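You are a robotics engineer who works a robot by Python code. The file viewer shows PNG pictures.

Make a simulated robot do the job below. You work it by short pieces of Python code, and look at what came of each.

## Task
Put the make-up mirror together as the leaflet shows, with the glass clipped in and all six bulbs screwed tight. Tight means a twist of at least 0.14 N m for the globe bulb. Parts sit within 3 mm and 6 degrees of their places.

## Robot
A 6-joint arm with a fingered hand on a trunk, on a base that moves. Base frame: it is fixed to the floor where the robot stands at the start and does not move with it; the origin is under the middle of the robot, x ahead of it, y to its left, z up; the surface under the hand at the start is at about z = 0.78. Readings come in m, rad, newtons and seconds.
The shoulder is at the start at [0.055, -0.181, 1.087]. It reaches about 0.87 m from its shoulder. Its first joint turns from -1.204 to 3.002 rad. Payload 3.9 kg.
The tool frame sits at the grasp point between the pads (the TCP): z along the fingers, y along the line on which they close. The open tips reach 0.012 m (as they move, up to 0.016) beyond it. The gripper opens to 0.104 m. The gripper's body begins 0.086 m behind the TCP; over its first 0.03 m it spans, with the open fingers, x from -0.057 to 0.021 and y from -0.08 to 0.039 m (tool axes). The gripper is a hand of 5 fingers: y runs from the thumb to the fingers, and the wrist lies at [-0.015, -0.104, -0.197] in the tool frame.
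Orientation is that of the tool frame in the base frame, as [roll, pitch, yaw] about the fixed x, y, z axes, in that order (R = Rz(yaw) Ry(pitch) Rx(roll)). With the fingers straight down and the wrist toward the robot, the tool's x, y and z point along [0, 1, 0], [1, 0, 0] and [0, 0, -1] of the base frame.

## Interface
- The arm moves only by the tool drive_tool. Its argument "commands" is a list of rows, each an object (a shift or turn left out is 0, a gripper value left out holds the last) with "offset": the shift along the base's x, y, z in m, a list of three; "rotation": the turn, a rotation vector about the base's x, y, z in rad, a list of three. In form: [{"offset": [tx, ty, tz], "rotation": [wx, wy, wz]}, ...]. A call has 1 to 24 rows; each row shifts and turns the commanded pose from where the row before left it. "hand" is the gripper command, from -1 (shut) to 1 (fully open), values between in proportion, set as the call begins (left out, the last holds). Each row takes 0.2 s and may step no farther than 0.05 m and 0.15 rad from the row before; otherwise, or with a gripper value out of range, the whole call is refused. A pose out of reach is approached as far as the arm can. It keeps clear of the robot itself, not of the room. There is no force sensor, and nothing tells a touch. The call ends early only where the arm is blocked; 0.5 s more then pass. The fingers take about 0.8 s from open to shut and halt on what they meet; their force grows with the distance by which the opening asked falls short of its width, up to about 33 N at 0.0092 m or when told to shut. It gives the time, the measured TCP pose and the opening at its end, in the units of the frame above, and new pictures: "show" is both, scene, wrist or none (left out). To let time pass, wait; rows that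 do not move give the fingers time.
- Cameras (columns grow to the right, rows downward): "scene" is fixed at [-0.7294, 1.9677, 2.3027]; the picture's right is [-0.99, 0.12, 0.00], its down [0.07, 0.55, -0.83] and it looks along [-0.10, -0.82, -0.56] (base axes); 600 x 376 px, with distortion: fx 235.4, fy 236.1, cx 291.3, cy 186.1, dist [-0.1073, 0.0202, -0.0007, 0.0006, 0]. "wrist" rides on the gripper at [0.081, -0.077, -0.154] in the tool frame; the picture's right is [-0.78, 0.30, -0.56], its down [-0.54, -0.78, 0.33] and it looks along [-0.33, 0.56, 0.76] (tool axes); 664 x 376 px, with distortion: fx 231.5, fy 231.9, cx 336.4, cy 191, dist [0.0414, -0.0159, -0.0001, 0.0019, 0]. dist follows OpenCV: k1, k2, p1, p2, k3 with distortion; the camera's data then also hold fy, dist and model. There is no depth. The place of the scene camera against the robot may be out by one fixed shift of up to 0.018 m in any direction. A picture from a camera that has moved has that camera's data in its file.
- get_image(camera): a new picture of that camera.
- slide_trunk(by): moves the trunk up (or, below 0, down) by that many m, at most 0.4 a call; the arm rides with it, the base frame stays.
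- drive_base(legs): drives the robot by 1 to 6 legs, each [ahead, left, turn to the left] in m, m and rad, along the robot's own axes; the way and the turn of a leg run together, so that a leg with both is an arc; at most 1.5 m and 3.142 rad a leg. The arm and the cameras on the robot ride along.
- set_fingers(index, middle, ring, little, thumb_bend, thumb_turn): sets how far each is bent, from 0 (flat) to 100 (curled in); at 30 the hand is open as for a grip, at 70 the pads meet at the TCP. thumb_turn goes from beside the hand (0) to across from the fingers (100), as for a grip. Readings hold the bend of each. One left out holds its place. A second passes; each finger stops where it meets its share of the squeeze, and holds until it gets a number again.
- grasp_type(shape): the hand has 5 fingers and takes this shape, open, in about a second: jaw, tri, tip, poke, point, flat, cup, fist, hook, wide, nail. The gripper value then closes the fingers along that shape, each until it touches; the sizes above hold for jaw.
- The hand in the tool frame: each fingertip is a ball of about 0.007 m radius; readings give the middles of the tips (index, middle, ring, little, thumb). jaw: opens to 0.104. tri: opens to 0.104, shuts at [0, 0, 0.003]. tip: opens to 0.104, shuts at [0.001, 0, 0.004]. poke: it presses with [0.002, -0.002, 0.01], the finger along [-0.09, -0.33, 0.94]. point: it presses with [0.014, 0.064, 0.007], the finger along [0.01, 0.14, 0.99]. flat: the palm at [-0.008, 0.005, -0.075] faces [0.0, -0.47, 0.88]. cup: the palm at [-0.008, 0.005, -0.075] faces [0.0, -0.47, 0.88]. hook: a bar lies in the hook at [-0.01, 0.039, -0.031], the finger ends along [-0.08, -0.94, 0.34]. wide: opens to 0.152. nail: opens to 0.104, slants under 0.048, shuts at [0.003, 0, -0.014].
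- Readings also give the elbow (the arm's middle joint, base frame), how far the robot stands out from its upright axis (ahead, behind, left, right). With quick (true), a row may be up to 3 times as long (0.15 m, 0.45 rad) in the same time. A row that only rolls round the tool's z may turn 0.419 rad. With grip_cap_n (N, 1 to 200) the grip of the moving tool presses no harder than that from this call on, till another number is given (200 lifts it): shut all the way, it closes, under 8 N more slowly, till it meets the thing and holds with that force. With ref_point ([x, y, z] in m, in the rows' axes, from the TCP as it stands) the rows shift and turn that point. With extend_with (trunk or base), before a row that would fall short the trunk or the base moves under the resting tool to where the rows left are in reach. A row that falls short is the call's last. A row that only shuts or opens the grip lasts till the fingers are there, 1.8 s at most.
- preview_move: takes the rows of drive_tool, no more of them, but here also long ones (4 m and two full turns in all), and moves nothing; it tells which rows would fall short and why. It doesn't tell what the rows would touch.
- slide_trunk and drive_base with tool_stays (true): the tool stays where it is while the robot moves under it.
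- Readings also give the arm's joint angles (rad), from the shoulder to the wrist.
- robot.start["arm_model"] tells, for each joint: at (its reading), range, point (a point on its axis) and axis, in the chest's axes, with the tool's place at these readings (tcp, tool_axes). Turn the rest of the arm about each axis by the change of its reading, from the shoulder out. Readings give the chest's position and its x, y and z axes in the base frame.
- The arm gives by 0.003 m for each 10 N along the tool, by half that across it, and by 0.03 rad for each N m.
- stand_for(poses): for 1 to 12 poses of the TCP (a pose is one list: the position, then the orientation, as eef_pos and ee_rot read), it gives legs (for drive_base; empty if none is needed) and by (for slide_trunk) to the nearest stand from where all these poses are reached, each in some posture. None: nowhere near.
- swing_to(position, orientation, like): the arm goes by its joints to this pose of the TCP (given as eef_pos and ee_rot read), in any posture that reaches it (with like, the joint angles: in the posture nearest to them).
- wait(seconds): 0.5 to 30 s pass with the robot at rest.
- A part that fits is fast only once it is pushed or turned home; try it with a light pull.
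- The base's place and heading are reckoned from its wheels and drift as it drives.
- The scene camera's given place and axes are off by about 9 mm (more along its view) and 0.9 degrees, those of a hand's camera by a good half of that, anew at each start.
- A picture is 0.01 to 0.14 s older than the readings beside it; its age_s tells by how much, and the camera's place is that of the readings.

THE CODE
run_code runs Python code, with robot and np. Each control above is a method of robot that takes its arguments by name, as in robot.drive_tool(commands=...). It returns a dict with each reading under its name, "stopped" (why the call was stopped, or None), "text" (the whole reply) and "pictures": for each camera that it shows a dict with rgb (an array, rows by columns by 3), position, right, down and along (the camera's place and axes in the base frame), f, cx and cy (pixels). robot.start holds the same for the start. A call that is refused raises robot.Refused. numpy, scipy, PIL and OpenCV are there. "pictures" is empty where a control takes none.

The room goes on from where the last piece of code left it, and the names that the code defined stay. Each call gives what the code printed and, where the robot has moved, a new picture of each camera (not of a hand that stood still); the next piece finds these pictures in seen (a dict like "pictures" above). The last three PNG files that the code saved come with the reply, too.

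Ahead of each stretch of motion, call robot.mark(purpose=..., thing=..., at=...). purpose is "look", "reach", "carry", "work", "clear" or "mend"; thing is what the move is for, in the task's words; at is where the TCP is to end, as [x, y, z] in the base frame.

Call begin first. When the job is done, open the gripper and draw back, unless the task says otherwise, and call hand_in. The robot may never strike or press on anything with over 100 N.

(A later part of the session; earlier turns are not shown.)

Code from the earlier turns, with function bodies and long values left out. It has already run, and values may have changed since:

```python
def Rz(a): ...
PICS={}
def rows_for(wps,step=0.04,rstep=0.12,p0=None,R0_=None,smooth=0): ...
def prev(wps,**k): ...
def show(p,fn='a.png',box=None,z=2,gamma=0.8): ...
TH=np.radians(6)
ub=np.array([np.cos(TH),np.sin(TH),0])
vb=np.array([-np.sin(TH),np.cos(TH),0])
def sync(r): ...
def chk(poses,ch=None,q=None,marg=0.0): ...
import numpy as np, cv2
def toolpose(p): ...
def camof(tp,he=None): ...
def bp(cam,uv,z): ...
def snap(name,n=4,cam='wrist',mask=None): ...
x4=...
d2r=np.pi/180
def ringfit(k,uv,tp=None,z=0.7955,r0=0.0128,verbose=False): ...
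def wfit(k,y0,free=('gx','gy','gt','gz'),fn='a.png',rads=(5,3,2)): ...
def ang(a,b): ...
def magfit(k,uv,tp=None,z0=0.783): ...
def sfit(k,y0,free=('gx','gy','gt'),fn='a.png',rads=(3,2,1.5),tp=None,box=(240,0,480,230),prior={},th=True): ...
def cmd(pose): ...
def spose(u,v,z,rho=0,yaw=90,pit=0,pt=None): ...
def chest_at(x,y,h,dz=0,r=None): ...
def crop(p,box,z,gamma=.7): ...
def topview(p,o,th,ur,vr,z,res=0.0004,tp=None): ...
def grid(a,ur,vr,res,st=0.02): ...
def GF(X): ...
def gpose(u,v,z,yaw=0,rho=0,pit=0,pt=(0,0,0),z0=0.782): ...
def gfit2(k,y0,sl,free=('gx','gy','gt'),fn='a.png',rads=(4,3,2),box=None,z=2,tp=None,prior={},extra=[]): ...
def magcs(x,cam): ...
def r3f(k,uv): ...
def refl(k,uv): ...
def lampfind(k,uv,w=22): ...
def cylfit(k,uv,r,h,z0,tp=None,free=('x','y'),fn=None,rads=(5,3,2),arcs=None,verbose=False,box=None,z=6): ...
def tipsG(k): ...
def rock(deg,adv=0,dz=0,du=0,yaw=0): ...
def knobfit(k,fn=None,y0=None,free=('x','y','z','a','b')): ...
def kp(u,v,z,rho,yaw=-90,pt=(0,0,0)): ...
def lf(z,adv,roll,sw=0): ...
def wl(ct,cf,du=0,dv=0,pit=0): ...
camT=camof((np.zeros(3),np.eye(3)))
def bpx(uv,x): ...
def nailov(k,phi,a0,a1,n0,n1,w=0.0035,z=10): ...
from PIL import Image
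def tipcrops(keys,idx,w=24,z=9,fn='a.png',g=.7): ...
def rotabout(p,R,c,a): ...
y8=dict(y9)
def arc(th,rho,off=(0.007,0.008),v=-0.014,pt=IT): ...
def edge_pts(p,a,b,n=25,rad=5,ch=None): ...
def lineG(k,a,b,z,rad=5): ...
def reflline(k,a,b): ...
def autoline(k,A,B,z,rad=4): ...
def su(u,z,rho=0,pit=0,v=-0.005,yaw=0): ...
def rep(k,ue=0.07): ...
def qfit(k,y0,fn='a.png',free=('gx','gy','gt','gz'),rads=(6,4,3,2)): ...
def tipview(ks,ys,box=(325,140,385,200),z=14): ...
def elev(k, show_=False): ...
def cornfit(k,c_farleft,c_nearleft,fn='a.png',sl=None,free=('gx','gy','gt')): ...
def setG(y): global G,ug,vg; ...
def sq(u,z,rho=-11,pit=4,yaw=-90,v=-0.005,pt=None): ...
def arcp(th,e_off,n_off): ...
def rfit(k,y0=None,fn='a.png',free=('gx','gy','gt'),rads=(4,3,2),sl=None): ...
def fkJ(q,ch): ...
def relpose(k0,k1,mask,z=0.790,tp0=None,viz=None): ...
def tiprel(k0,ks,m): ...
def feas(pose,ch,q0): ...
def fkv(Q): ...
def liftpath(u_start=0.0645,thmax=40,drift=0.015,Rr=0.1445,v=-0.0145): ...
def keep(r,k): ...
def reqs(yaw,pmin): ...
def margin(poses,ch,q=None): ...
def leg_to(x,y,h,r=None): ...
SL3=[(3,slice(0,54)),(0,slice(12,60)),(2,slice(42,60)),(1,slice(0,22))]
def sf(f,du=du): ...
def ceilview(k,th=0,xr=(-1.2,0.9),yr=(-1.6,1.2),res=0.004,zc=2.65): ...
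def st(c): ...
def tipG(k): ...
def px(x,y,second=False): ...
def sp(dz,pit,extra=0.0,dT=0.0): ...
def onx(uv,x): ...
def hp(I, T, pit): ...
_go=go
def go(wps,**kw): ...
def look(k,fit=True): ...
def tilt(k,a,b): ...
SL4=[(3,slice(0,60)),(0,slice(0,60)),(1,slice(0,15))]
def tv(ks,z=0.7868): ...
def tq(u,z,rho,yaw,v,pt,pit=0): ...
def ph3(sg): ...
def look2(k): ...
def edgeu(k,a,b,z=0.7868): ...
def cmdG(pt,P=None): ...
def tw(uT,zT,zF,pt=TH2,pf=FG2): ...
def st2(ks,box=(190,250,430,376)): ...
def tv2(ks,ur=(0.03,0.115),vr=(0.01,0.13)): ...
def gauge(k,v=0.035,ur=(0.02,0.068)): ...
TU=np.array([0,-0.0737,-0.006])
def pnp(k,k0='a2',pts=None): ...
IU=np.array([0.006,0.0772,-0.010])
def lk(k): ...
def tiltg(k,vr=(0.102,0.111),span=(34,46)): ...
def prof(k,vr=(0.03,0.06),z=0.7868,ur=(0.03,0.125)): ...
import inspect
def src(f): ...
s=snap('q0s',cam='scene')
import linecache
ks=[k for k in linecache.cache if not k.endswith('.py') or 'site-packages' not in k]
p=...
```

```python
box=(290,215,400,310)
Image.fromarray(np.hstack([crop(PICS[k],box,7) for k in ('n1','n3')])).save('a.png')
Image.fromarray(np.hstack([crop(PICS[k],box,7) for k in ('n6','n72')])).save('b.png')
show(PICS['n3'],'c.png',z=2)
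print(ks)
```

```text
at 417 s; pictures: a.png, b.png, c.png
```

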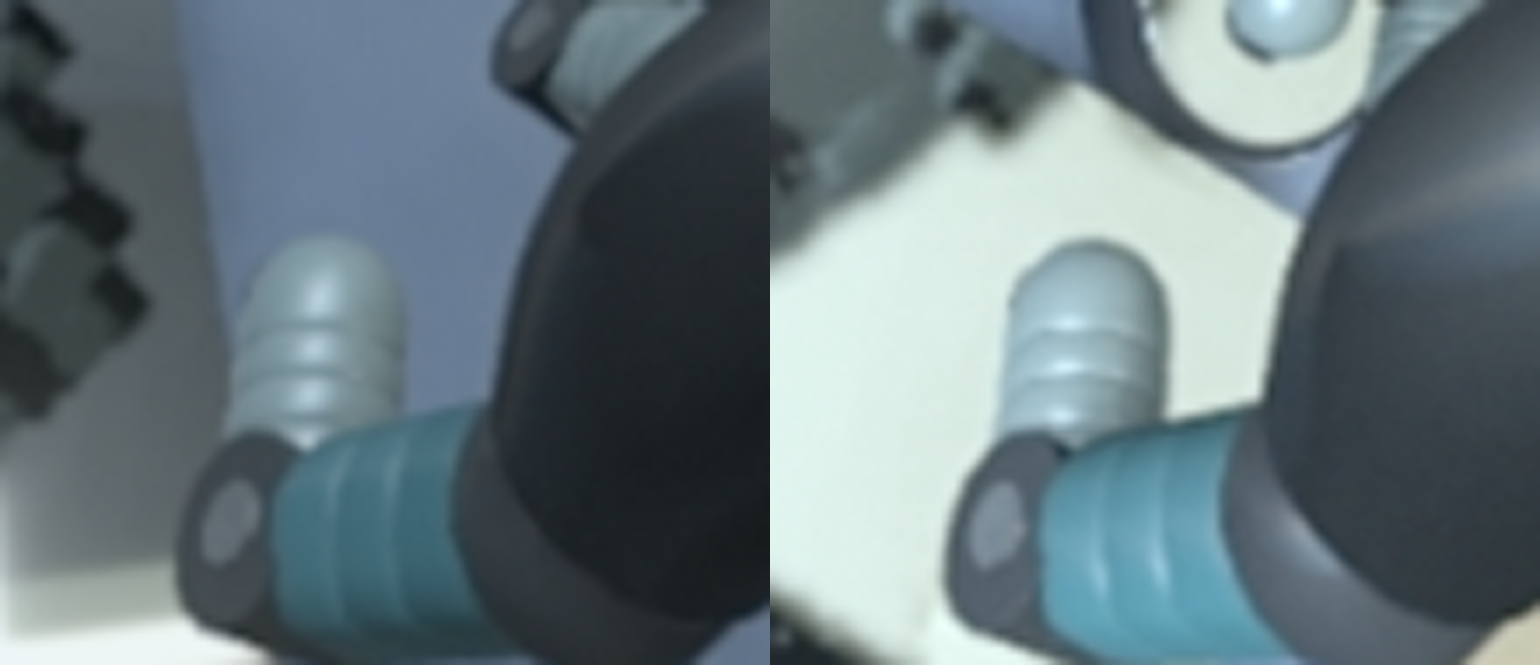

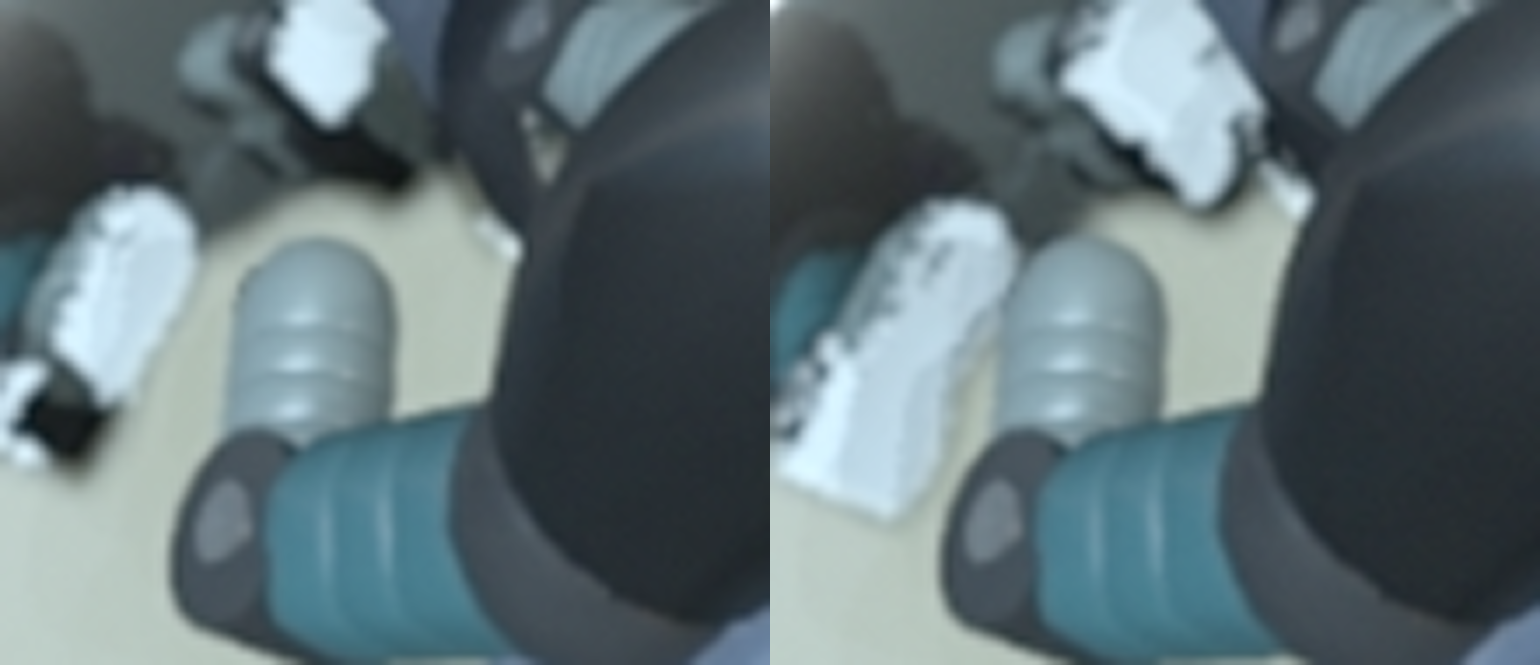

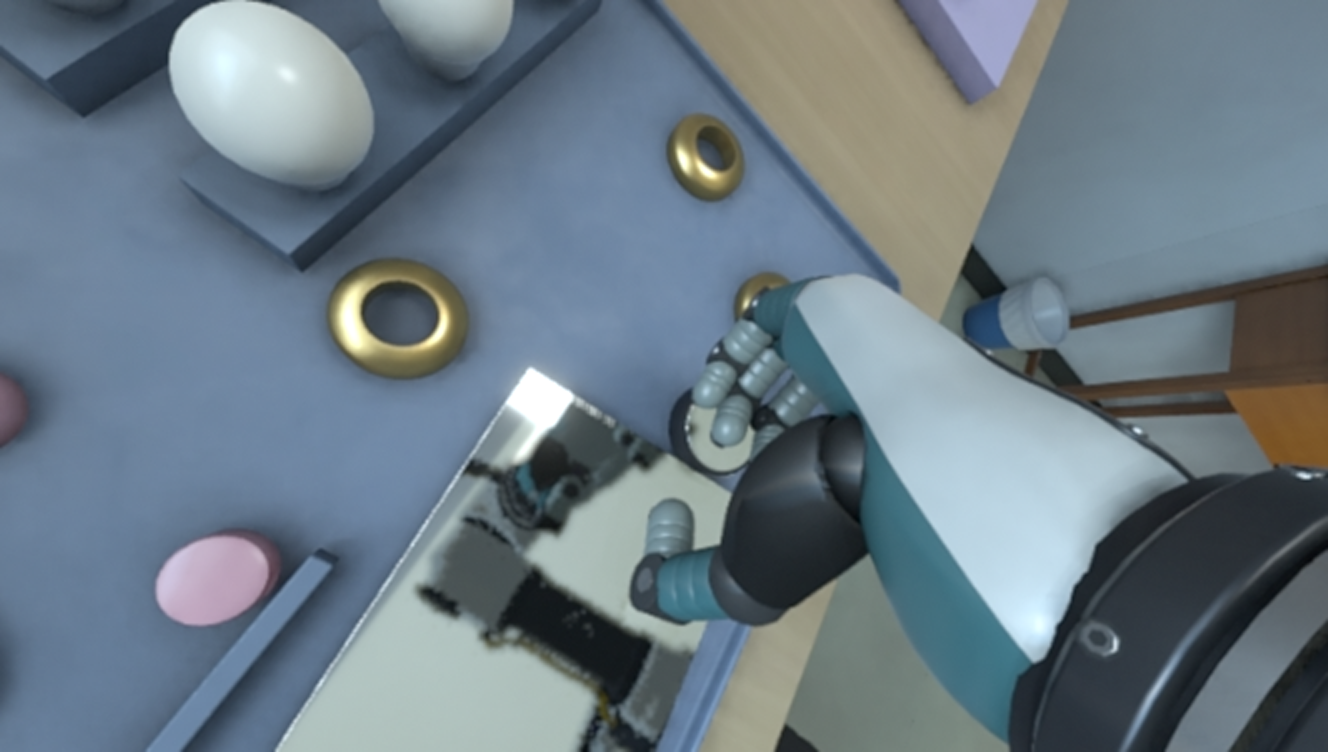

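```python
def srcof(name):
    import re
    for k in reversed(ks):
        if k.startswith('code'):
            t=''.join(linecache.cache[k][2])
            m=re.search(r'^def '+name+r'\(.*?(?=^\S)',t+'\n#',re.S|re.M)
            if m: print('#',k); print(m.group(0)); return
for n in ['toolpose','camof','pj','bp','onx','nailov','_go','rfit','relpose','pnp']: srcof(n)
import re
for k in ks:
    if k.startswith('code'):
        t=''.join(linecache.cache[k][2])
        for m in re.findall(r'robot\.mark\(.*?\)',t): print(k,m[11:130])
```

```text
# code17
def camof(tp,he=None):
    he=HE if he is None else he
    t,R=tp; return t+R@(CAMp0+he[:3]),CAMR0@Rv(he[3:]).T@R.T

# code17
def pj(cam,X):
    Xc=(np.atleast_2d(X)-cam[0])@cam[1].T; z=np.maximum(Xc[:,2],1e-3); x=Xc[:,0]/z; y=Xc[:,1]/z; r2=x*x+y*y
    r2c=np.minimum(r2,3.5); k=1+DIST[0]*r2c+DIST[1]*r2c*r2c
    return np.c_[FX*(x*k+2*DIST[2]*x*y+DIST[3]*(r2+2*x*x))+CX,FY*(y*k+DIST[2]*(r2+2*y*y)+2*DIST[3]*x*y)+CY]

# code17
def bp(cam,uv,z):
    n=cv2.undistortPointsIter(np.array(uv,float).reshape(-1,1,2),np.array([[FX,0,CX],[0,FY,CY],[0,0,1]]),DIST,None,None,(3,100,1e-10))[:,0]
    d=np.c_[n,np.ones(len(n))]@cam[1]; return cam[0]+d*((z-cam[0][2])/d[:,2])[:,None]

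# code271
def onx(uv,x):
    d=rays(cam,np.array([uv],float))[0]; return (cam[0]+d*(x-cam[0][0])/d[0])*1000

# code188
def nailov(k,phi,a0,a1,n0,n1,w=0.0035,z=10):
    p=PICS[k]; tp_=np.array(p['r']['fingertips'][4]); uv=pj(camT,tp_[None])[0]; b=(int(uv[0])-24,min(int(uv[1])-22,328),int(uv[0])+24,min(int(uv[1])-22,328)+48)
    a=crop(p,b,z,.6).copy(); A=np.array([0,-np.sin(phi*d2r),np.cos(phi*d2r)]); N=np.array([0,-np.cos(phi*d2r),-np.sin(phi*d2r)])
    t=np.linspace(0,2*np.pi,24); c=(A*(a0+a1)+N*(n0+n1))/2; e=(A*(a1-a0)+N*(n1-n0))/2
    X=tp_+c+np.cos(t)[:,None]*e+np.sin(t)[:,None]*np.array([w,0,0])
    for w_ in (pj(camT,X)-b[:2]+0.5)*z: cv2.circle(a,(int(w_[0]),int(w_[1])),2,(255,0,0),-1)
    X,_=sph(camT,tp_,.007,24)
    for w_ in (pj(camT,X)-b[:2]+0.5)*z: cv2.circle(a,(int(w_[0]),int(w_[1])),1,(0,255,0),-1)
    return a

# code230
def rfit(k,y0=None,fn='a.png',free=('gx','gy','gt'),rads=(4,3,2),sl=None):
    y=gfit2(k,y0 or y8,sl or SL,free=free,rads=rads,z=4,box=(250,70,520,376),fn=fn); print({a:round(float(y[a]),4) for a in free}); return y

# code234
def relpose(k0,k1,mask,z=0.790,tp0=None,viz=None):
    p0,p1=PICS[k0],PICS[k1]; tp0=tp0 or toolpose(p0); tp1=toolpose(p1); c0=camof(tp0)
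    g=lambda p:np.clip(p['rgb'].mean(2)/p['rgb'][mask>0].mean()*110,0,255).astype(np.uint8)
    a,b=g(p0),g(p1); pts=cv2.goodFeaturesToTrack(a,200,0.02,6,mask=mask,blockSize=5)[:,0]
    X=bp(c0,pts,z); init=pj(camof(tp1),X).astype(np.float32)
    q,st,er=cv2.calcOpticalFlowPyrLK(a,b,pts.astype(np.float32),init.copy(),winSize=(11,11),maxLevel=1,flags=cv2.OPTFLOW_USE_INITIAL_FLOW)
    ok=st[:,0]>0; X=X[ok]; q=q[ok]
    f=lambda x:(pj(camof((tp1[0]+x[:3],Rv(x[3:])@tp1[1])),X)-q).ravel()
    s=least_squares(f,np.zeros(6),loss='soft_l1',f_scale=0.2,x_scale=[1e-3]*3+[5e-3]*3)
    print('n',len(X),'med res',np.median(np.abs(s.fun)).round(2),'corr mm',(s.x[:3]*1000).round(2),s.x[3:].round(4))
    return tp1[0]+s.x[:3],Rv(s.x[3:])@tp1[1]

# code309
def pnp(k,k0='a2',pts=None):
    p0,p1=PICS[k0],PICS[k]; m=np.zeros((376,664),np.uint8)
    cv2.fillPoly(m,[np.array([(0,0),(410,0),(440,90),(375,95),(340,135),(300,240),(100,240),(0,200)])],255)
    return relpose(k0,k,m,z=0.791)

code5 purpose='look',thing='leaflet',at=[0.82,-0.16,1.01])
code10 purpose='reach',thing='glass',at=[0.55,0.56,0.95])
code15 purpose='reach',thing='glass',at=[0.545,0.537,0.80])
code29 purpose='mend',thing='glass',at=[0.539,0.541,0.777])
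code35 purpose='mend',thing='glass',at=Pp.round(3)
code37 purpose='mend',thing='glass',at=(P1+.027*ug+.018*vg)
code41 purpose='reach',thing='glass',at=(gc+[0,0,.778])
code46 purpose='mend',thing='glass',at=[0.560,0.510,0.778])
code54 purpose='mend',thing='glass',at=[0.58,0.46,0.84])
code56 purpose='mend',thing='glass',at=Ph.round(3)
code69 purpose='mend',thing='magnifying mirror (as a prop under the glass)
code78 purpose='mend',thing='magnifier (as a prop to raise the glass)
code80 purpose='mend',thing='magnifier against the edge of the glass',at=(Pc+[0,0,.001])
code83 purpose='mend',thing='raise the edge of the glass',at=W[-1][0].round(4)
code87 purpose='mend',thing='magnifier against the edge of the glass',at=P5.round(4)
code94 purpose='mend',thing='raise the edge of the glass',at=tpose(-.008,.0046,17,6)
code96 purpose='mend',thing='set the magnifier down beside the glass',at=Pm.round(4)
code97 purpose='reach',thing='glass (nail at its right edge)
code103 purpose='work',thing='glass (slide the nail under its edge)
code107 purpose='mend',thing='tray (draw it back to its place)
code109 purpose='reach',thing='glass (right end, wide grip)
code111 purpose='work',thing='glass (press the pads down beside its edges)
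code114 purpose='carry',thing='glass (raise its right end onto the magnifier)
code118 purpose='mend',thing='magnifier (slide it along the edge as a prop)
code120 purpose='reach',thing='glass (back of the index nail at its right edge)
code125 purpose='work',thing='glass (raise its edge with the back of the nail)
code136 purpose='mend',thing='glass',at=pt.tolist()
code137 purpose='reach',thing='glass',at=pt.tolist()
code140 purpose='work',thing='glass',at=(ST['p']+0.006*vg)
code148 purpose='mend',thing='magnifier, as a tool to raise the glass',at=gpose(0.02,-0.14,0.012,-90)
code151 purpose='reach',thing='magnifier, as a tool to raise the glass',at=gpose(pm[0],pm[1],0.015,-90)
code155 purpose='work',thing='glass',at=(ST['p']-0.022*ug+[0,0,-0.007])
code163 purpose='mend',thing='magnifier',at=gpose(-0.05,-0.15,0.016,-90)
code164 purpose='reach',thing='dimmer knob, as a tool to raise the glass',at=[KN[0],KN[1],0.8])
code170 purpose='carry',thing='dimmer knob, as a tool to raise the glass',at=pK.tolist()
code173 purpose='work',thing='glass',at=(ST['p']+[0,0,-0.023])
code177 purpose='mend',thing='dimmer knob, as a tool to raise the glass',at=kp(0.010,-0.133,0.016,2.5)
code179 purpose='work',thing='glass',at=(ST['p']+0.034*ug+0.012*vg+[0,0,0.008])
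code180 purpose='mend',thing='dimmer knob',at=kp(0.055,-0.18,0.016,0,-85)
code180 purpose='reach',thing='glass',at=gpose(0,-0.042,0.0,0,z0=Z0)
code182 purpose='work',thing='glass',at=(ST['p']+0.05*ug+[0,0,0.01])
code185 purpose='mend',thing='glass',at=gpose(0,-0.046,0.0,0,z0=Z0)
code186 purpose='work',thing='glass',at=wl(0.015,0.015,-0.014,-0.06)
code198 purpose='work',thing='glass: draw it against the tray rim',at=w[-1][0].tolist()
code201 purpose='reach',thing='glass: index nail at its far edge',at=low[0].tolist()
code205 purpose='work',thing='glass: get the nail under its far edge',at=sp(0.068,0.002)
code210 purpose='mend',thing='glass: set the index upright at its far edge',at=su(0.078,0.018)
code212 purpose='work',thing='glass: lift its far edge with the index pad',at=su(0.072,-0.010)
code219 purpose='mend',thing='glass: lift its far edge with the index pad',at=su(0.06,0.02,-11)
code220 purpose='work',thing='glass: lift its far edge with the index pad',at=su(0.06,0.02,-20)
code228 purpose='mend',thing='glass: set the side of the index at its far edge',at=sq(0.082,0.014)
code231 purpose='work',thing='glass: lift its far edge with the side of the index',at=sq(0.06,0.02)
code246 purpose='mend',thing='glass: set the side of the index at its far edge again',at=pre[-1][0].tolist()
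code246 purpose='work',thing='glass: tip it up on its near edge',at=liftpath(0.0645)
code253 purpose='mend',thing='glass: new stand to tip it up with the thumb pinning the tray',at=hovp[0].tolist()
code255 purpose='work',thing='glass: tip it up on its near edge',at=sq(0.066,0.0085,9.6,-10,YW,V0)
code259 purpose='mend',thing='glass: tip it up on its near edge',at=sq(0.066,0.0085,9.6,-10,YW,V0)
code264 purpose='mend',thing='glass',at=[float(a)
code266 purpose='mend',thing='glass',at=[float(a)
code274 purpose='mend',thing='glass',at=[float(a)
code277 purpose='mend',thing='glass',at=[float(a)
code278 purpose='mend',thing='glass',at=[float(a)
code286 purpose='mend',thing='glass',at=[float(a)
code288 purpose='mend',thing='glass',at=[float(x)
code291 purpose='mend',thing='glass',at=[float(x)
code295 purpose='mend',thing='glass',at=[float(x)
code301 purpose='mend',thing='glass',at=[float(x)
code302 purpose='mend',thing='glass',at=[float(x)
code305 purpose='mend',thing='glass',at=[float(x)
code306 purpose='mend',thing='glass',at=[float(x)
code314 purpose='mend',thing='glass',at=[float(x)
at 417 s; pictures: none, as the robot has not moved
```

```python
cam=camT
for nm,uv,x in [('IP disc',(322.5,289.5),0.010),('IP disc',(322.5,289.5),0.008),('tip',(335,259.5),0.001)]:
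    print(nm,onx(uv,x).round(1))
for k in ['n1','n2','n3','n6','n72']: print(k,PICS[k]['r']['fingertips'],PICS[k]['r'].get('bend'))
for k in ['q7','k1','k4','k18','a12','z1']: print(k,PICS[k]['r']['fingertips'],PICS[k]['r'].get('bend'))
```

```text
IP disc [ 10.  -51.9 -26.5]
IP disc [  8.  -51.1 -22.8]
tip [  1.  -28.1 -13.6]
n1 [[0.0007, 0.0267, -0.0132], [-0.0094, -0.0032, -0.0481], [-0.0246, -0.0073, -0.0549], [-0.0371, -0.0085, -0.062], [0.0005, -0.0269, -0.0155]] [65.0, 93.0, 95.0, 96.0, 44.0, 100.0]
n2 [[0.0014, 0.0269, -0.0139], [-0.0089, -0.0042, -0.0468], [-0.0254, -0.0069, -0.0553], [-0.0357, -0.0077, -0.0623], [0.0008, -0.0274, -0.015]] [65.0, 93.0, 95.0, 96.0, 44.0, 100.0]
n3 [[0.0019, 0.0277, -0.013], [-0.011, 0.0182, -0.0158], [-0.0271, 0.0109, -0.0213], [-0.0384, 0.0071, -0.0335], [0.0011, -0.0281, -0.0148]] [63.0, 72.0, 75.0, 77.0, 43.0, 100.0]
n6 [[0.0013, 0.027, -0.0135], [-0.009, -0.0031, -0.0463], [-0.0251, -0.0064, -0.0544], [-0.0354, -0.0088, -0.0616], [0.0024, -0.0281, -0.015]] [65.0, 93.0, 95.0, 96.0, 44.0, 100.0]
n72 [[0.0013, 0.027, -0.0135], [-0.009, -0.0031, -0.0463], [-0.0251, -0.0064, -0.0544], [-0.0354, -0.0088, -0.0616], [0.0024, -0.0281, -0.015]] [65.0, 93.0, 95.0, 96.0, 44.0, 100.0]
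q7 [[-0.0002, 0.0581, 0.0029], [-0.0089, -0.0037, -0.0471], [-0.0247, -0.0068, -0.0549], [-0.0357, -0.0081, -0.0611], [-0.0009, -0.0588, 0.0019]] [30.0, 93.0, 95.0, 96.0, 30.0, 97.0]
k1 [[0.0086, 0.0385, 0.004], [-0.0085, 0.0387, 0.0034], [-0.0251, -0.0067, -0.0552], [-0.0376, -0.0092, -0.0618], [0.0004, -0.0388, 0.0036]] [46.0, 46.0, 95.0, 96.0, 46.0, 100.0]
k4 [[0.0094, 0.0283, 0.0045], [-0.0085, 0.0272, 0.0031], [-0.0241, -0.0068, -0.0597], [-0.0355, -0.0082, -0.0659], [0.0005, -0.0277, 0.0032]] [54.0, 55.0, 98.0, 99.0, 54.0, 100.0]
k18 [[0.0092, 0.0139, 0.004], [-0.0104, 0.0119, 0.0048], [-0.0248, -0.0073, -0.0612], [-0.0365, -0.0081, -0.0673], [-0.0008, -0.0172, 0.0028]] [64.0, 67.0, 99.0, 100.0, 62.0, 100.0]
a12 [[0.0088, 0.0392, 0.0043], [-0.0089, 0.0377, 0.0043], [-0.0252, -0.0074, -0.056], [-0.0357, -0.0077, -0.0623], [0.0005, -0.0438, 0.0026]] [45.0, 46.0, 95.0, 96.0, 43.0, 99.0]
z1 [[0.0063, 0.0713, -0.0044], [-0.0108, 0.0737, -0.0056], [-0.0272, 0.0743, -0.0086], [-0.0495, 0.0702, -0.0295], [-0.0002, -0.0735, -0.0068]] [22.0, 22.0, 20.0, 12.0, 0.0, 100.0]
at 417 s; pictures: none, as the robot has not moved
```

```python
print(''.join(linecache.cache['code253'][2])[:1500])
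print(cmdG(TU),cmdG(IU),tipG('q0'))
P1_,x_,t_=hp((0.084,-0.0205,0.026),(0.089,-0.013),-16); print(x_,t_)
P2_=(P1_[0]+[0.019,-0.058,0],P1_[1]); P3_=(P2_[0]+[-0.002,0.006,0.02],P1_[1]); P4_=(P2_[0]+[-0.02,0.0,0.10],P1_[1])
chk([P1_,P2_,P3_,P4_]); prev([P1_,P2_,P3_,P4_])
print(TH,ub,vb)
```

```text
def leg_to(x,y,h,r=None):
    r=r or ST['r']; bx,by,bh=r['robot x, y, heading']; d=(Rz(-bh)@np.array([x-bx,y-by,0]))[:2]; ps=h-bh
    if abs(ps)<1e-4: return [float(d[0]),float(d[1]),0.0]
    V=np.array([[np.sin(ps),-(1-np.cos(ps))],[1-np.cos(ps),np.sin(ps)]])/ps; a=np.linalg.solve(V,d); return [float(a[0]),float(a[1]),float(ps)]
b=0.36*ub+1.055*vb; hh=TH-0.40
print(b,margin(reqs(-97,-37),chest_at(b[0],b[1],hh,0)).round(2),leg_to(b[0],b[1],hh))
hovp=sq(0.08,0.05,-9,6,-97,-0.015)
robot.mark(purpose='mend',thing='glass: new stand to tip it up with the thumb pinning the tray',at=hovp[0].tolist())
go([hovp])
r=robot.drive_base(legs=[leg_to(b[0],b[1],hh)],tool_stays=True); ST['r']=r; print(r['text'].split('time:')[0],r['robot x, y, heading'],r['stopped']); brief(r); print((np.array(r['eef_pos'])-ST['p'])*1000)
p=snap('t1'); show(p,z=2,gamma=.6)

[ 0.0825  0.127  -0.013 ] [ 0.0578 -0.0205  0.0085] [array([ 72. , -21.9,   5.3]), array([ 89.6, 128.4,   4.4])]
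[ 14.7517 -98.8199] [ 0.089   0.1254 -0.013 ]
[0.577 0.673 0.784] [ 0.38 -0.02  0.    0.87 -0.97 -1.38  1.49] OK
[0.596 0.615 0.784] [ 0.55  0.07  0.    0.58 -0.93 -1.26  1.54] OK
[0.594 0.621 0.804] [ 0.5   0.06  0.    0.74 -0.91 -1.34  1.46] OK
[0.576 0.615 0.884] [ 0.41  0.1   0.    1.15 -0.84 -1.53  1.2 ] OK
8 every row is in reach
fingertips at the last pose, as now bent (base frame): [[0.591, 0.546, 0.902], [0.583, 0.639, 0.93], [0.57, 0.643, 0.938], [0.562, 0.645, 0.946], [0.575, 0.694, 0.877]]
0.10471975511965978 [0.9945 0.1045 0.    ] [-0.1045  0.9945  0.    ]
at 417 s; pictures: scene, wrist
```

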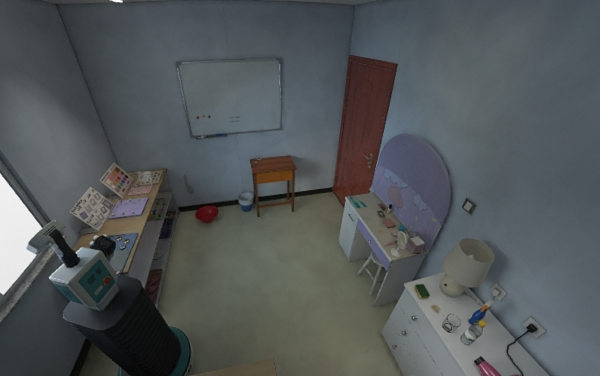

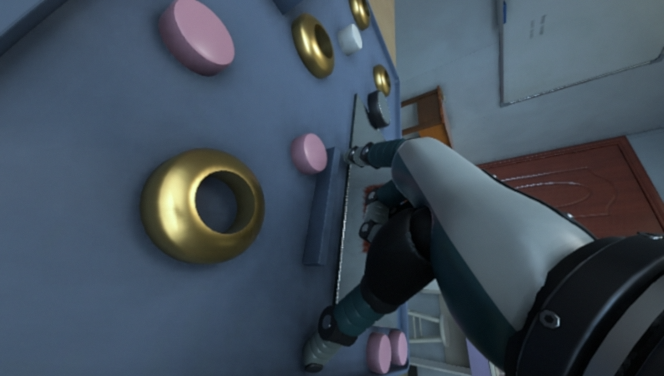

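```python
P1_,x_,t_=hp((0.081,-0.0205,0.011),(0.089,-0.013),-22); print(x_,t_)
P2_=(P1_[0]+[0.019,-0.058,0],P1_[1],0.008); P3_=(P2_[0]+[-0.002,0.005,0.018],P1_[1],0.009); P4_=(P2_[0]+[-0.015,0.0,0.075],P1_[1])
chk([P1_[:2],P2_[:2],P3_[:2],P4_])
robot.mark(purpose='mend',thing='tray: slide it back to its place',at=[float(a) for a in P4_[0]])
r=go([P1_+(0.01,),P2_,P3_,P4_])
p=snap('c1'); show(p,'a.png',z=2)
```

```text
[  9.2906 -99.2975] [ 0.089   0.1284 -0.013 ]
[0.574 0.675 0.777] [ 0.48 -0.01  0.    0.73 -0.88 -1.44  1.42] OK
[0.593 0.617 0.777] [ 0.72  0.08  0.    0.31 -0.87 -1.26  1.52] OK
[0.591 0.622 0.795] [ 0.63  0.07  0.    0.54 -0.83 -1.36  1.42] OK
[0.578 0.617 0.852] [ 0.52  0.09  0.    0.91 -0.79 -1.54  1.22] OK
t 420.3 pos [0.5818, 0.6187, 0.8521] rot [2.978, 0.384, -0.085] gap 0.1275 q [0.529, 0.084, 0.0, 0.906, -0.803, -1.546, 1.222] stopped None
  err mm [ 3.5  1.5 -0.3] rad [-0.001  0.    -0.003]
c1 5 tcp [0.5843 0.6171 0.8493] err mm [ 6.0642 -0.0944 -3.1236] rot err [-0.002  -0.003  -0.0047]
at 420 s; pictures: scene, wrist, a.png
```

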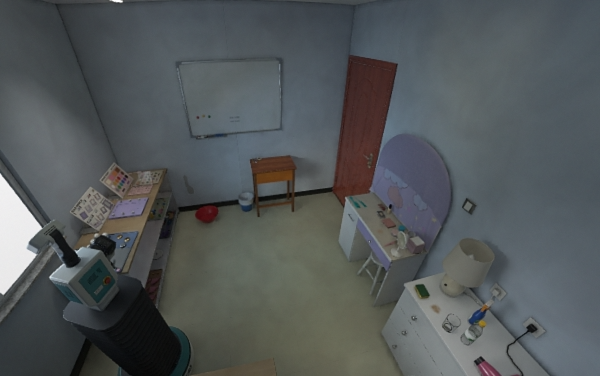

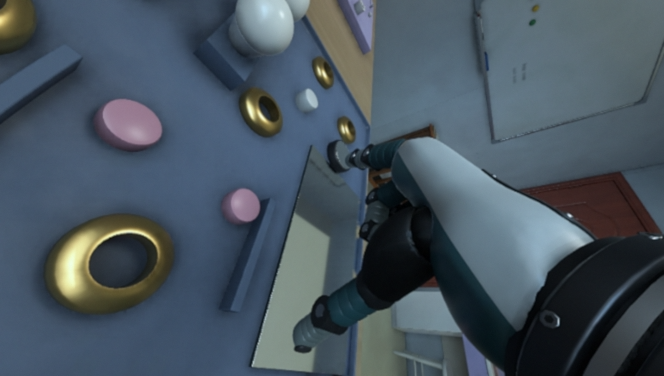

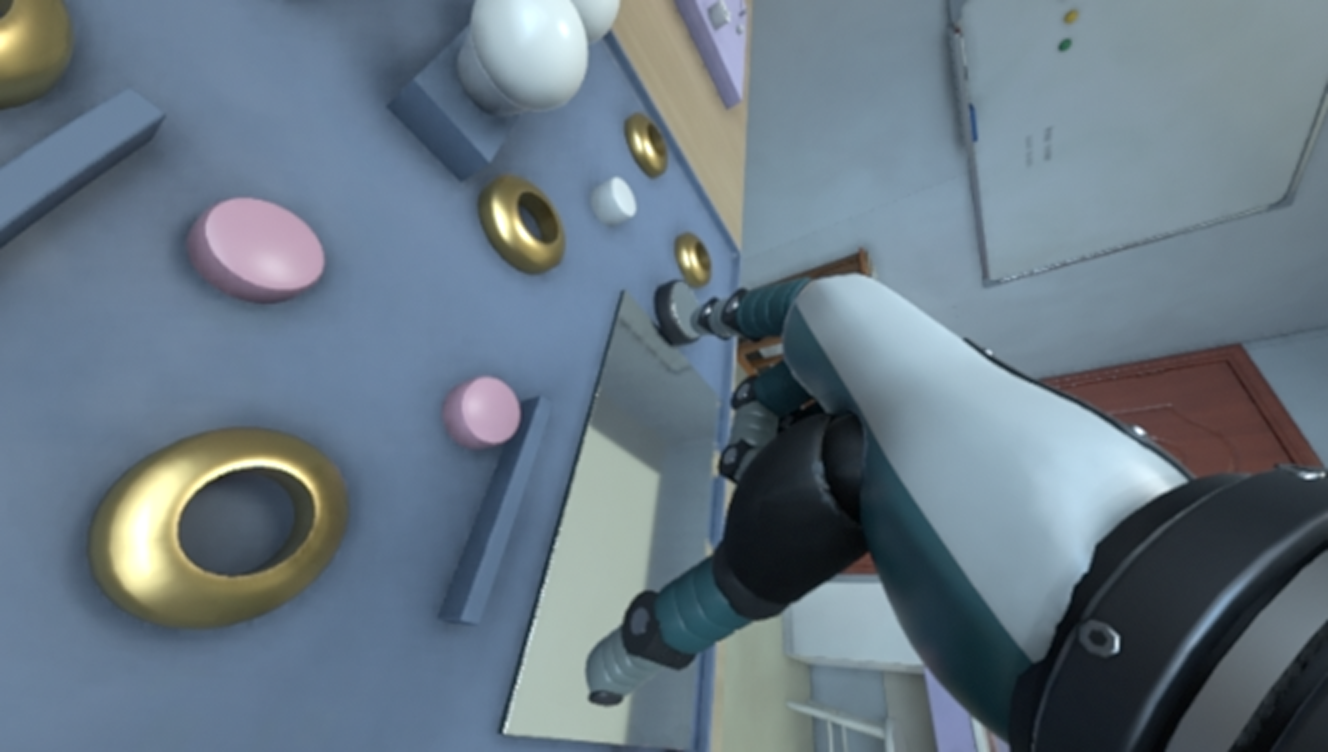

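```python
cam=camof(toolpose(PICS['c1']))
X=bp(cam,[(311.5,145.5),(251,367)],0.7868); print(X, GF(X), np.linalg.norm(X[0]-X[1]))
d=X[1]-X[0]; gt=np.arctan2(-d[0],d[1]); c=X.mean(0)-0.07*Rz(gt)[:,0]; print(c,gt)
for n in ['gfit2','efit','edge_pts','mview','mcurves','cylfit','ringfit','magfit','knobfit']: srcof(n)
print(SL3,SL4,x4,y8)
```

```text
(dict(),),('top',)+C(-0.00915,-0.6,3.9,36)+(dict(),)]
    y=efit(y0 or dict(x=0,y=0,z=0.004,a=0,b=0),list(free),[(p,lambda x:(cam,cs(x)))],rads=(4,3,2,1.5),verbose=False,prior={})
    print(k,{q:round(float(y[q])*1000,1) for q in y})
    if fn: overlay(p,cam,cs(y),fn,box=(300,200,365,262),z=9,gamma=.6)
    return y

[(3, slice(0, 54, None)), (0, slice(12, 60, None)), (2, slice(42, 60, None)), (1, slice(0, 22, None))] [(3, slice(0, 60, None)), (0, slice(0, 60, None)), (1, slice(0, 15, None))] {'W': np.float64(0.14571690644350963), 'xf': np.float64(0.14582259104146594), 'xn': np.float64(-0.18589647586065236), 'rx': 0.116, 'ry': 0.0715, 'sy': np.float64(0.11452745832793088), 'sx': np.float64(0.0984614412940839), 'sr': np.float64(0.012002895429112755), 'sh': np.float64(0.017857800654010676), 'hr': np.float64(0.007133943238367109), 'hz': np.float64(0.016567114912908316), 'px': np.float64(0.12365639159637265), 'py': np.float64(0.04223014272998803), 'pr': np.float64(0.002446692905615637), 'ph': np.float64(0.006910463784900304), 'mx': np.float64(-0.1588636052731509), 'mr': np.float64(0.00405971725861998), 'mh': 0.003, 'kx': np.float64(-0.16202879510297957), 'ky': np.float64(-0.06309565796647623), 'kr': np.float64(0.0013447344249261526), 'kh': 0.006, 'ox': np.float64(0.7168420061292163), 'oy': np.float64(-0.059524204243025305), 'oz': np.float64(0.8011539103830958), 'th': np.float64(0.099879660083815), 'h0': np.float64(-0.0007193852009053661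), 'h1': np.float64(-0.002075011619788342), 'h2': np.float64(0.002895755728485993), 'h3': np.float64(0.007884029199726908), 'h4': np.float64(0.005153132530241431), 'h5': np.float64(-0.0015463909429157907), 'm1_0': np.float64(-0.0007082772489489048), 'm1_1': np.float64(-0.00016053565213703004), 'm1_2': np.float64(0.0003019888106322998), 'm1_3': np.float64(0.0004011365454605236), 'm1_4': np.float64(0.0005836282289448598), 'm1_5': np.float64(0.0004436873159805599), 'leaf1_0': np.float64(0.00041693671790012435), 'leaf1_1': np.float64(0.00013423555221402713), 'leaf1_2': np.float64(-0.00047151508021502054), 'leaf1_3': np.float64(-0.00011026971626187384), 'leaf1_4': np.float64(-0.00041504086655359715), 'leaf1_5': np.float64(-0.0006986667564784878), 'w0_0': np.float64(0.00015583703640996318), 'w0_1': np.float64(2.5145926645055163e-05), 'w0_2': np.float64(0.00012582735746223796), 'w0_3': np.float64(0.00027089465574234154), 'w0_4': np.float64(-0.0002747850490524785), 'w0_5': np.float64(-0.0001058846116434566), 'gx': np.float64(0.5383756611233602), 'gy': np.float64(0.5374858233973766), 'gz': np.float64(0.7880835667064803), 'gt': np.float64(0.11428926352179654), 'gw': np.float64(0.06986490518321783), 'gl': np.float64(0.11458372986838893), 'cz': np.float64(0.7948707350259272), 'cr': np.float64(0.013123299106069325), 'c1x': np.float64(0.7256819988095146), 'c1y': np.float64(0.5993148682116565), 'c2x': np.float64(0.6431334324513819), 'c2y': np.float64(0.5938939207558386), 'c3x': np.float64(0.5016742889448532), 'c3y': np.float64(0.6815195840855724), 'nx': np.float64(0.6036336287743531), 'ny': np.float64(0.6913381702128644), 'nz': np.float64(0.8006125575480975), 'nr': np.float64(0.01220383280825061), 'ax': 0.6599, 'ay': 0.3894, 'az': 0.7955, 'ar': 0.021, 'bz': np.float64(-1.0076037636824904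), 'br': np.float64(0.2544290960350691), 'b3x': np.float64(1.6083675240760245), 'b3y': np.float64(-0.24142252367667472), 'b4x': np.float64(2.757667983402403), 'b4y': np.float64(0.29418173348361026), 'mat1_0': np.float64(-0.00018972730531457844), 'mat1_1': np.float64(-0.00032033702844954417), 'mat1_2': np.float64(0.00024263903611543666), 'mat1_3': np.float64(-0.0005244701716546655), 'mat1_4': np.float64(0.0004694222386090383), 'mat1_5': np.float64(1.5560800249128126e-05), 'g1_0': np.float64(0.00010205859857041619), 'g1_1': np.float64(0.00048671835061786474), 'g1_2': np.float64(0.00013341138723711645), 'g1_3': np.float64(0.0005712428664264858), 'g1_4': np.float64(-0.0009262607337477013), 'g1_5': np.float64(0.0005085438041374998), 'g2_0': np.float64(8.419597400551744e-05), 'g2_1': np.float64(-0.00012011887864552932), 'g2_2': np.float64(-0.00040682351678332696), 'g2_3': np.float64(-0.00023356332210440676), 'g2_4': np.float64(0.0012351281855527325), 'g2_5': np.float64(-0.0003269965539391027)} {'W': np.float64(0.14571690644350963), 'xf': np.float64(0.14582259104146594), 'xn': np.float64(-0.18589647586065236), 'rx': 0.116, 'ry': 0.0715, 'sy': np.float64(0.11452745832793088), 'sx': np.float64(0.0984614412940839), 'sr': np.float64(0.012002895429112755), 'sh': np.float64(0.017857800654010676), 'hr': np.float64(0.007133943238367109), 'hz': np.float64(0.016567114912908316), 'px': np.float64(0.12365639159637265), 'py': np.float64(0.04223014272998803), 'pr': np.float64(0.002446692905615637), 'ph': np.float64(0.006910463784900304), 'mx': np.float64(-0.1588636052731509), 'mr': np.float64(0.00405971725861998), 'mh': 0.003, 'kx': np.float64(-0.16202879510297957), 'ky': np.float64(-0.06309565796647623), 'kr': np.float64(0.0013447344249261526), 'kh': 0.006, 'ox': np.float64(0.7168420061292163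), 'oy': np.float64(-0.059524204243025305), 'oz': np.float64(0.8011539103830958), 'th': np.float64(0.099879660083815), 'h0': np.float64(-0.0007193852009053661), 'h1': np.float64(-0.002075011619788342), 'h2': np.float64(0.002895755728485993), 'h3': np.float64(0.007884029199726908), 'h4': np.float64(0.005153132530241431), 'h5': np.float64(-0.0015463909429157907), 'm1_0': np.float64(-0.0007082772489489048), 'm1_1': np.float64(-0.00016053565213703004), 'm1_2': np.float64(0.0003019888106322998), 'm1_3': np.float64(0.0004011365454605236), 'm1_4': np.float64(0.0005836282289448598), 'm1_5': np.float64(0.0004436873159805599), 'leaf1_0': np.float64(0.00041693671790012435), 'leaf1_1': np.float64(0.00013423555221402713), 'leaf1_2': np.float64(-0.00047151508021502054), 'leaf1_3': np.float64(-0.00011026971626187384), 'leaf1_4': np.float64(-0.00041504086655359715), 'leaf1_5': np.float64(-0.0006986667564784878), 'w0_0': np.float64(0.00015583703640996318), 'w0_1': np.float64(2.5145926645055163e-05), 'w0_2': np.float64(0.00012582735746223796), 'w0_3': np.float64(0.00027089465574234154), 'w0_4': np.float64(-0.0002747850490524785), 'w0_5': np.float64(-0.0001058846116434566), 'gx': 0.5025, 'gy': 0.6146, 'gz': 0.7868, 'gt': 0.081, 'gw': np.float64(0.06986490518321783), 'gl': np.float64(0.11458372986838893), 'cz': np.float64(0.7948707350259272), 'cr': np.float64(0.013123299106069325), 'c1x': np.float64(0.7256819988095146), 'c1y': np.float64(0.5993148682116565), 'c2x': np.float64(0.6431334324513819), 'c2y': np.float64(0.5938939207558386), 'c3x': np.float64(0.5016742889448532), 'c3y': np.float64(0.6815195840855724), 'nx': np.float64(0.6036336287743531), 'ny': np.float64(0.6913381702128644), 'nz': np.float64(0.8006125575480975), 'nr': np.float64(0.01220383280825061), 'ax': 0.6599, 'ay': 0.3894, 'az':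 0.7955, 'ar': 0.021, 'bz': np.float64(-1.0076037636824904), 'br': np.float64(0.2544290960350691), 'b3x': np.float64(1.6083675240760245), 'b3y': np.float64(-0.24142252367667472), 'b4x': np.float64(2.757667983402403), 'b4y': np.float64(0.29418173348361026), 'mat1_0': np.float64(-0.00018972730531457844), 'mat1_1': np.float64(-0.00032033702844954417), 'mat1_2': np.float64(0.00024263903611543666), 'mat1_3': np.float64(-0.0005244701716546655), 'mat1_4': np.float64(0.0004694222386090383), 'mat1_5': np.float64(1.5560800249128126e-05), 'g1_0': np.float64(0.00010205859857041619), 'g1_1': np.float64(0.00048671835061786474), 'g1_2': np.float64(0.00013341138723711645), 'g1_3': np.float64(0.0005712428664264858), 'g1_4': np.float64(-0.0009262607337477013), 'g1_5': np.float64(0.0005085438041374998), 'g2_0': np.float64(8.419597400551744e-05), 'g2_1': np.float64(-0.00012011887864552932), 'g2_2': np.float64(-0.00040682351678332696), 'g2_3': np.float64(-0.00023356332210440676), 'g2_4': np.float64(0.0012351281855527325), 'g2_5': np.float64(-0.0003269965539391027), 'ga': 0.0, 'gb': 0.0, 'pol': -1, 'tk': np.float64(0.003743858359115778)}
at 420 s; pictures: none, as the robot has not moved
```

```python
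print(X, GF(X), np.linalg.norm(X[0]-X[1]),c,gt)
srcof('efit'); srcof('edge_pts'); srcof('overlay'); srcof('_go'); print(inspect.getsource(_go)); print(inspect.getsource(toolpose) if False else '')
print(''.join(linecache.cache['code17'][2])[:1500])
```

```text
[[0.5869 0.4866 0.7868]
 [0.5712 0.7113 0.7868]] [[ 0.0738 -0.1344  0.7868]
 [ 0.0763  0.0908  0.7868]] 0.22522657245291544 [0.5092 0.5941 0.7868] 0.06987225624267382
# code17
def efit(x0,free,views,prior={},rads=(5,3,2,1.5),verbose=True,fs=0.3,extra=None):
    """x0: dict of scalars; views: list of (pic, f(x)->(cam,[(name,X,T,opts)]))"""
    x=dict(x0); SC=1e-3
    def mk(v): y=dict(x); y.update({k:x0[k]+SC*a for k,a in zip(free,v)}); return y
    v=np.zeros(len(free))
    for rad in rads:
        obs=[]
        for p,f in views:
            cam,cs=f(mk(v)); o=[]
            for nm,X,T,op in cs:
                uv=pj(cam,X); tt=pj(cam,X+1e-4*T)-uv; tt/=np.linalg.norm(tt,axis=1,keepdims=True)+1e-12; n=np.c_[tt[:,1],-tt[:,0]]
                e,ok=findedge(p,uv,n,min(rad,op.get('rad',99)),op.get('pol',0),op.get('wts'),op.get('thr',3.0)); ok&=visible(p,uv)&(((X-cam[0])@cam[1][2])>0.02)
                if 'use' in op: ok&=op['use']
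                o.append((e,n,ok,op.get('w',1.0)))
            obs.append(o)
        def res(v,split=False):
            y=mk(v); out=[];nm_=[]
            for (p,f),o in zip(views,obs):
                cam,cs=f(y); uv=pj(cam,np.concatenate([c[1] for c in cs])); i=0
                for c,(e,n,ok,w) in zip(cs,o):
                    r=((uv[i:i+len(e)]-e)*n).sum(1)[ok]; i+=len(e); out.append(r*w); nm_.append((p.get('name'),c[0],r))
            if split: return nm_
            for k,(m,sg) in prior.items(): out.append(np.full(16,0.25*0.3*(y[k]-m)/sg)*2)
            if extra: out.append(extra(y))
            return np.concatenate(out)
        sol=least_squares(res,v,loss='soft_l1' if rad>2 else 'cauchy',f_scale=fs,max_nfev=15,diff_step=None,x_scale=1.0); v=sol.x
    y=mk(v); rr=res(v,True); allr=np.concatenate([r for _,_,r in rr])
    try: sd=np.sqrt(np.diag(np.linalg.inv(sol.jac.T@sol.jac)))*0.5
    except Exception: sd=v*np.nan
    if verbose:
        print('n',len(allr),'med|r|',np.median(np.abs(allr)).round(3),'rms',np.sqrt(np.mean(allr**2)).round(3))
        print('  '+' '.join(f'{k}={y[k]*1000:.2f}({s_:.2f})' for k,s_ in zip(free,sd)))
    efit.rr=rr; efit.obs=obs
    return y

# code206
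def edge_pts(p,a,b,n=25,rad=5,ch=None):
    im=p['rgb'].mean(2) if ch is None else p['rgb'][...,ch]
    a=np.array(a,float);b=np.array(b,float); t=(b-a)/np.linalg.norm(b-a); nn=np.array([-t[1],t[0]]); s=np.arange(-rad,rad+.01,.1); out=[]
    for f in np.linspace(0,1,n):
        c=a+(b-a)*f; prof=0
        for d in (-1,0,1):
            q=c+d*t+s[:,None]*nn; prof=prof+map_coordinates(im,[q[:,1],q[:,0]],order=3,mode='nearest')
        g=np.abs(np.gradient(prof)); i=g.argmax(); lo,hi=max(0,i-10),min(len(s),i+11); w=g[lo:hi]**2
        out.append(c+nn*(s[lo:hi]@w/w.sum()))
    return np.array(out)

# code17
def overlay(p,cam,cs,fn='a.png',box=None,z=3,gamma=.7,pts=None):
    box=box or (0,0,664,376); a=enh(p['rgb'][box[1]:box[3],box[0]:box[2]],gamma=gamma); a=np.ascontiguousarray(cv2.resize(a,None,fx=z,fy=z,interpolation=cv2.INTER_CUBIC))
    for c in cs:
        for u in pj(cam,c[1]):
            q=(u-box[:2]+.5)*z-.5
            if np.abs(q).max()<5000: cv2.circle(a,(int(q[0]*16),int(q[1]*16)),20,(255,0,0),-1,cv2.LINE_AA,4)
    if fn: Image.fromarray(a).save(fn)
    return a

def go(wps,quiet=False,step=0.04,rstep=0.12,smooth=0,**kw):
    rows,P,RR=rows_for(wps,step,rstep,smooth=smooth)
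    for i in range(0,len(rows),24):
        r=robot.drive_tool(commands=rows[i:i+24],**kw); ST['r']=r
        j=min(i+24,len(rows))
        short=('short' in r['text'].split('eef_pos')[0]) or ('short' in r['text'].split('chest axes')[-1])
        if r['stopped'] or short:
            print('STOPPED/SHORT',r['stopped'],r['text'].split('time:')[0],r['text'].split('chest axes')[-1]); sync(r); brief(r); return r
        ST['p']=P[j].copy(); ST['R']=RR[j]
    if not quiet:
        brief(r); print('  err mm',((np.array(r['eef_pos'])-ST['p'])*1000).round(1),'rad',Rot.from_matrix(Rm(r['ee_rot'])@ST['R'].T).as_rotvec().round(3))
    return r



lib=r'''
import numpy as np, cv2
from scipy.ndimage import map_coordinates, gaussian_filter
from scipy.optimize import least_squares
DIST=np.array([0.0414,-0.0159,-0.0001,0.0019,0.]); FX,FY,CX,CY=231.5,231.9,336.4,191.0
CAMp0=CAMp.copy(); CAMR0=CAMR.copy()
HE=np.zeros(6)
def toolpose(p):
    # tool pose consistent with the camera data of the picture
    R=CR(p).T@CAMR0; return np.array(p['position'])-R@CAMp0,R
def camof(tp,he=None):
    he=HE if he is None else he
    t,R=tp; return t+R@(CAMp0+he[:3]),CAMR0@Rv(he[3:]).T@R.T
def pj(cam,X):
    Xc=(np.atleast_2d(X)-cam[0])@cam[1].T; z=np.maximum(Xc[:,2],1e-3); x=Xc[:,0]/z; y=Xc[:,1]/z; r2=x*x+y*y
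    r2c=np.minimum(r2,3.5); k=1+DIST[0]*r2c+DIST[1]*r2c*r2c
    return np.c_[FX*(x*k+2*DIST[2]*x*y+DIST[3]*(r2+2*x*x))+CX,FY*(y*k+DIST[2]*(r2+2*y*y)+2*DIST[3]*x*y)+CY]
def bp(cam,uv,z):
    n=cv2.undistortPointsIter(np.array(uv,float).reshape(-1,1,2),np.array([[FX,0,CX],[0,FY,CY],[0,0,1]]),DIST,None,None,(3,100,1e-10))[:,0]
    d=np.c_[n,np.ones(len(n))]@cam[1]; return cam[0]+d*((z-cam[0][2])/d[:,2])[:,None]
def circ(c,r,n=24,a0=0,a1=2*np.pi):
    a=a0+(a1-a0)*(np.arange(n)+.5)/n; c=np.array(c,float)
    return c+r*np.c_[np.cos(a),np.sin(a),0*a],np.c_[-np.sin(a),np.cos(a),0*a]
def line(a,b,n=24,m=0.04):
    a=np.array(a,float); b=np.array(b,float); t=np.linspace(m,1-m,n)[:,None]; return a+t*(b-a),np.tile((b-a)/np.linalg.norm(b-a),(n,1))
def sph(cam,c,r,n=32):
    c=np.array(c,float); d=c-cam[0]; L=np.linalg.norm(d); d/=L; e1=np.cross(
at 420 s; pictures: none, as the robot has not moved
```

```python
setG(dict(gx=0.5092,gy=0.5941,gt=0.070))
TN=np.array([0.001,-0.0277,-0.015]); UD=-0.025
def dp(v,z,rho,u=None,pit=0,yaw=90): return sq(UD if u is None else u,z,rho,pit,yaw,v,TN)
def darc(th,rho,Rc=0.234,vp=0.115): return dp(vp-Rc*np.cos(th*d2r),Rc*np.sin(th*d2r),rho)
def dreq(): return [dp(-0.13,0.06,-5),dp(-0.13,0.0095,-8),darc(10,0),darc(20,20),darc(30,45),darc(40,50),darc(60,30),darc(75,15),darc(90,0),dp(0.10,0.30,0)]
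req=dreq()
for dz in (0,-0.06,-0.12):
  for hh in (TH-0.3,TH,TH+0.3):
    for v in (0.5,0.6,0.7,0.8):
        b=0.125*ub+v*vb; m=margin(req,chest_at(b[0],b[1],hh,dz)); print(dz,round(hh,2),v,m.min().round(2),m.round(2))
```

```text
0 -0.2 0.5 -3.09 [-2.03 -1.99 -2.03 -2.26 -2.54 -2.64 -2.61 -2.73 -2.94 -3.09]
0 -0.2 0.6 -2.78 [-2.08 -2.02 -2.1  -2.39 -2.54 -2.65 -2.7  -2.57 -2.63 -2.78]
0 -0.2 0.7 -3.01 [-2.1  -1.98 -2.1  -2.35 -2.39 -2.53 -3.01 -2.53 -2.4  -2.56]
0 -0.2 0.8 -5.78 [-1.99 -1.84 -1.95 -2.07 -1.8  -5.78  0.01 -0.23 -0.44 -0.71]
0 0.1 0.5 -2.91 [-2.33 -2.29 -2.35 -2.61 -2.66 -2.72 -2.85 -2.76 -2.77 -2.91]
0 0.1 0.6 -3.07 [-2.45 -2.34 -2.47 -2.69 -2.51 -2.57 -3.07 -2.78 -2.64 -2.79]
0 0.1 0.7 -2.93 [-2.55 -2.36 -2.5  -2.53 -2.3  -2.36 -2.93 -2.89 -2.57 -2.73]
0 0.1 0.8 -3.1 [-2.42 -2.23 -2.33 -2.26 -2.1  -2.2  -2.65 -3.1  -2.62 -2.74]
0 0.4 0.5 -0.63 [ 0.31  0.25  0.31  0.55  0.7   0.69  0.32 -0.13 -0.62 -0.63]
0 0.4 0.6 -0.5 [ 0.52  0.54  0.58  0.71  0.59  0.5   0.41  0.25 -0.16 -0.5 ]
0 0.4 0.7 -0.16 [ 0.73  0.67  0.7   0.65  0.38  0.26  0.55  0.32 -0.07 -0.16]
0 0.4 0.8 0.07 [0.62 0.56 0.58 0.48 0.26 0.24 0.07 0.47 0.29 0.24]
-0.06 -0.2 0.5 -3.23 [-2.07 -2.02 -2.08 -2.34 -2.78 -2.87 -2.91 -2.99 -3.13 -3.23]
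-0.06 -0.2 0.6 -2.97 [-2.1  -2.06 -2.16 -2.53 -2.78 -2.89 -2.97 -2.8  -2.81 -2.94]
-0.06 -0.2 0.7 -3.15 [-2.17 -2.09 -2.22 -2.63 -2.65 -2.75 -3.15 -2.73 -2.57 -2.72]
-0.06 -0.2 0.8 -3.01 [-2.14 -2.   -2.16 -2.41 -2.43 -2.57 -3.01 -2.82 -2.45 -2.61]
-0.06 0.1 0.5 -3.17 [-2.35 -2.31 -2.42 -2.8  -2.92 -2.96 -3.17 -2.97 -2.92 -3.05]
-0.06 0.1 0.6 -3.15 [-2.49 -2.44 -2.63 -2.93 -2.7  -2.73 -3.15 -2.95 -2.79 -2.93]
-0.06 0.1 0.7 -3.09 [-2.78 -2.56 -2.74 -2.73 -2.44 -2.47 -3.04 -3.09 -2.72 -2.87]
-0.06 0.1 0.8 -3.18 [-2.63 -2.45 -2.55 -2.42 -2.27 -2.32 -2.71 -3.18 -2.76 -2.87]
-0.06 0.4 0.5 -0.73 [ 0.2   0.27  0.3   0.48  0.58  0.53  0.31 -0.05 -0.7  -0.73]
-0.06 0.4 0.6 -0.74 [ 0.47  0.45  0.53  0.56  0.43  0.34  0.31  0.17 -0.44 -0.74]
-0.06 0.4 0.7 -0.26 [ 0.58  0.69  0.64  0.6   0.16  0.03  0.29  0.25 -0.25 -0.26]
-0.06 0.4 0.8 -0.66 [ 0.69  0.65  0.66  0.39  0.16 -0.04 -0.17 -0.05 -0.2  -0.66]
-0.12 -0.2 0.5 -3.33 [-2.17 -2.06 -2.18 -2.52 -3.03 -3.1  -3.18 -3.22 -3.28 -3.33]
-0.12 -0.2 0.6 -3.18 [-2.14 -2.06 -2.18 -2.63 -2.97 -3.1  -3.18 -3.01 -2.97 -3.06]
-0.12 -0.2 0.7 -3.55 [-2.22 -2.14 -2.29 -2.88 -2.82 -2.93 -3.55 -2.92 -2.74 -2.85]
-0.12 -0.2 0.8 -3.17 [-2.23 -2.12 -2.29 -2.75 -2.65 -2.77 -3.17 -2.94 -2.6  -2.74]
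-0.12 0.1 0.5 -3.4 [-2.4  -2.32 -2.43 -2.81 -3.08 -3.18 -3.4  -3.15 -3.06 -3.16]
-0.12 0.1 0.6 -3.28 [-2.45 -2.42 -2.53 -3.05 -2.76 -2.87 -3.28 -3.13 -2.93 -3.05]
-0.12 0.1 0.7 -3.26 [-2.77 -2.63 -2.95 -2.86 -2.53 -2.54 -3.11 -3.26 -2.86 -3.  ]
-0.12 0.1 0.8 -3.24 [-2.76 -2.66 -2.73 -2.53 -2.36 -2.39 -2.76 -3.24 -2.92 -2.99]
-0.12 0.4 0.5 -0.8 [ 0.07  0.13  0.18  0.35  0.44  0.4   0.24 -0.25 -0.78 -0.8 ]
-0.12 0.4 0.6 -0.86 [ 0.35  0.41  0.4   0.44  0.21  0.12  0.24  0.11 -0.71 -0.86]
-0.12 0.4 0.7 -0.65 [-0.03 -0.65 -0.42 -0.05 -0.29 -0.55 -0.26  0.22 -0.36 -0.34]
-0.12 0.4 0.8 -0.67 [-0.16  0.71 -0.05 -0.21 -0.28 -0.67 -0.28 -0.12  0.22  0.26]
at 420 s; pictures: none, as the robot has not moved
```

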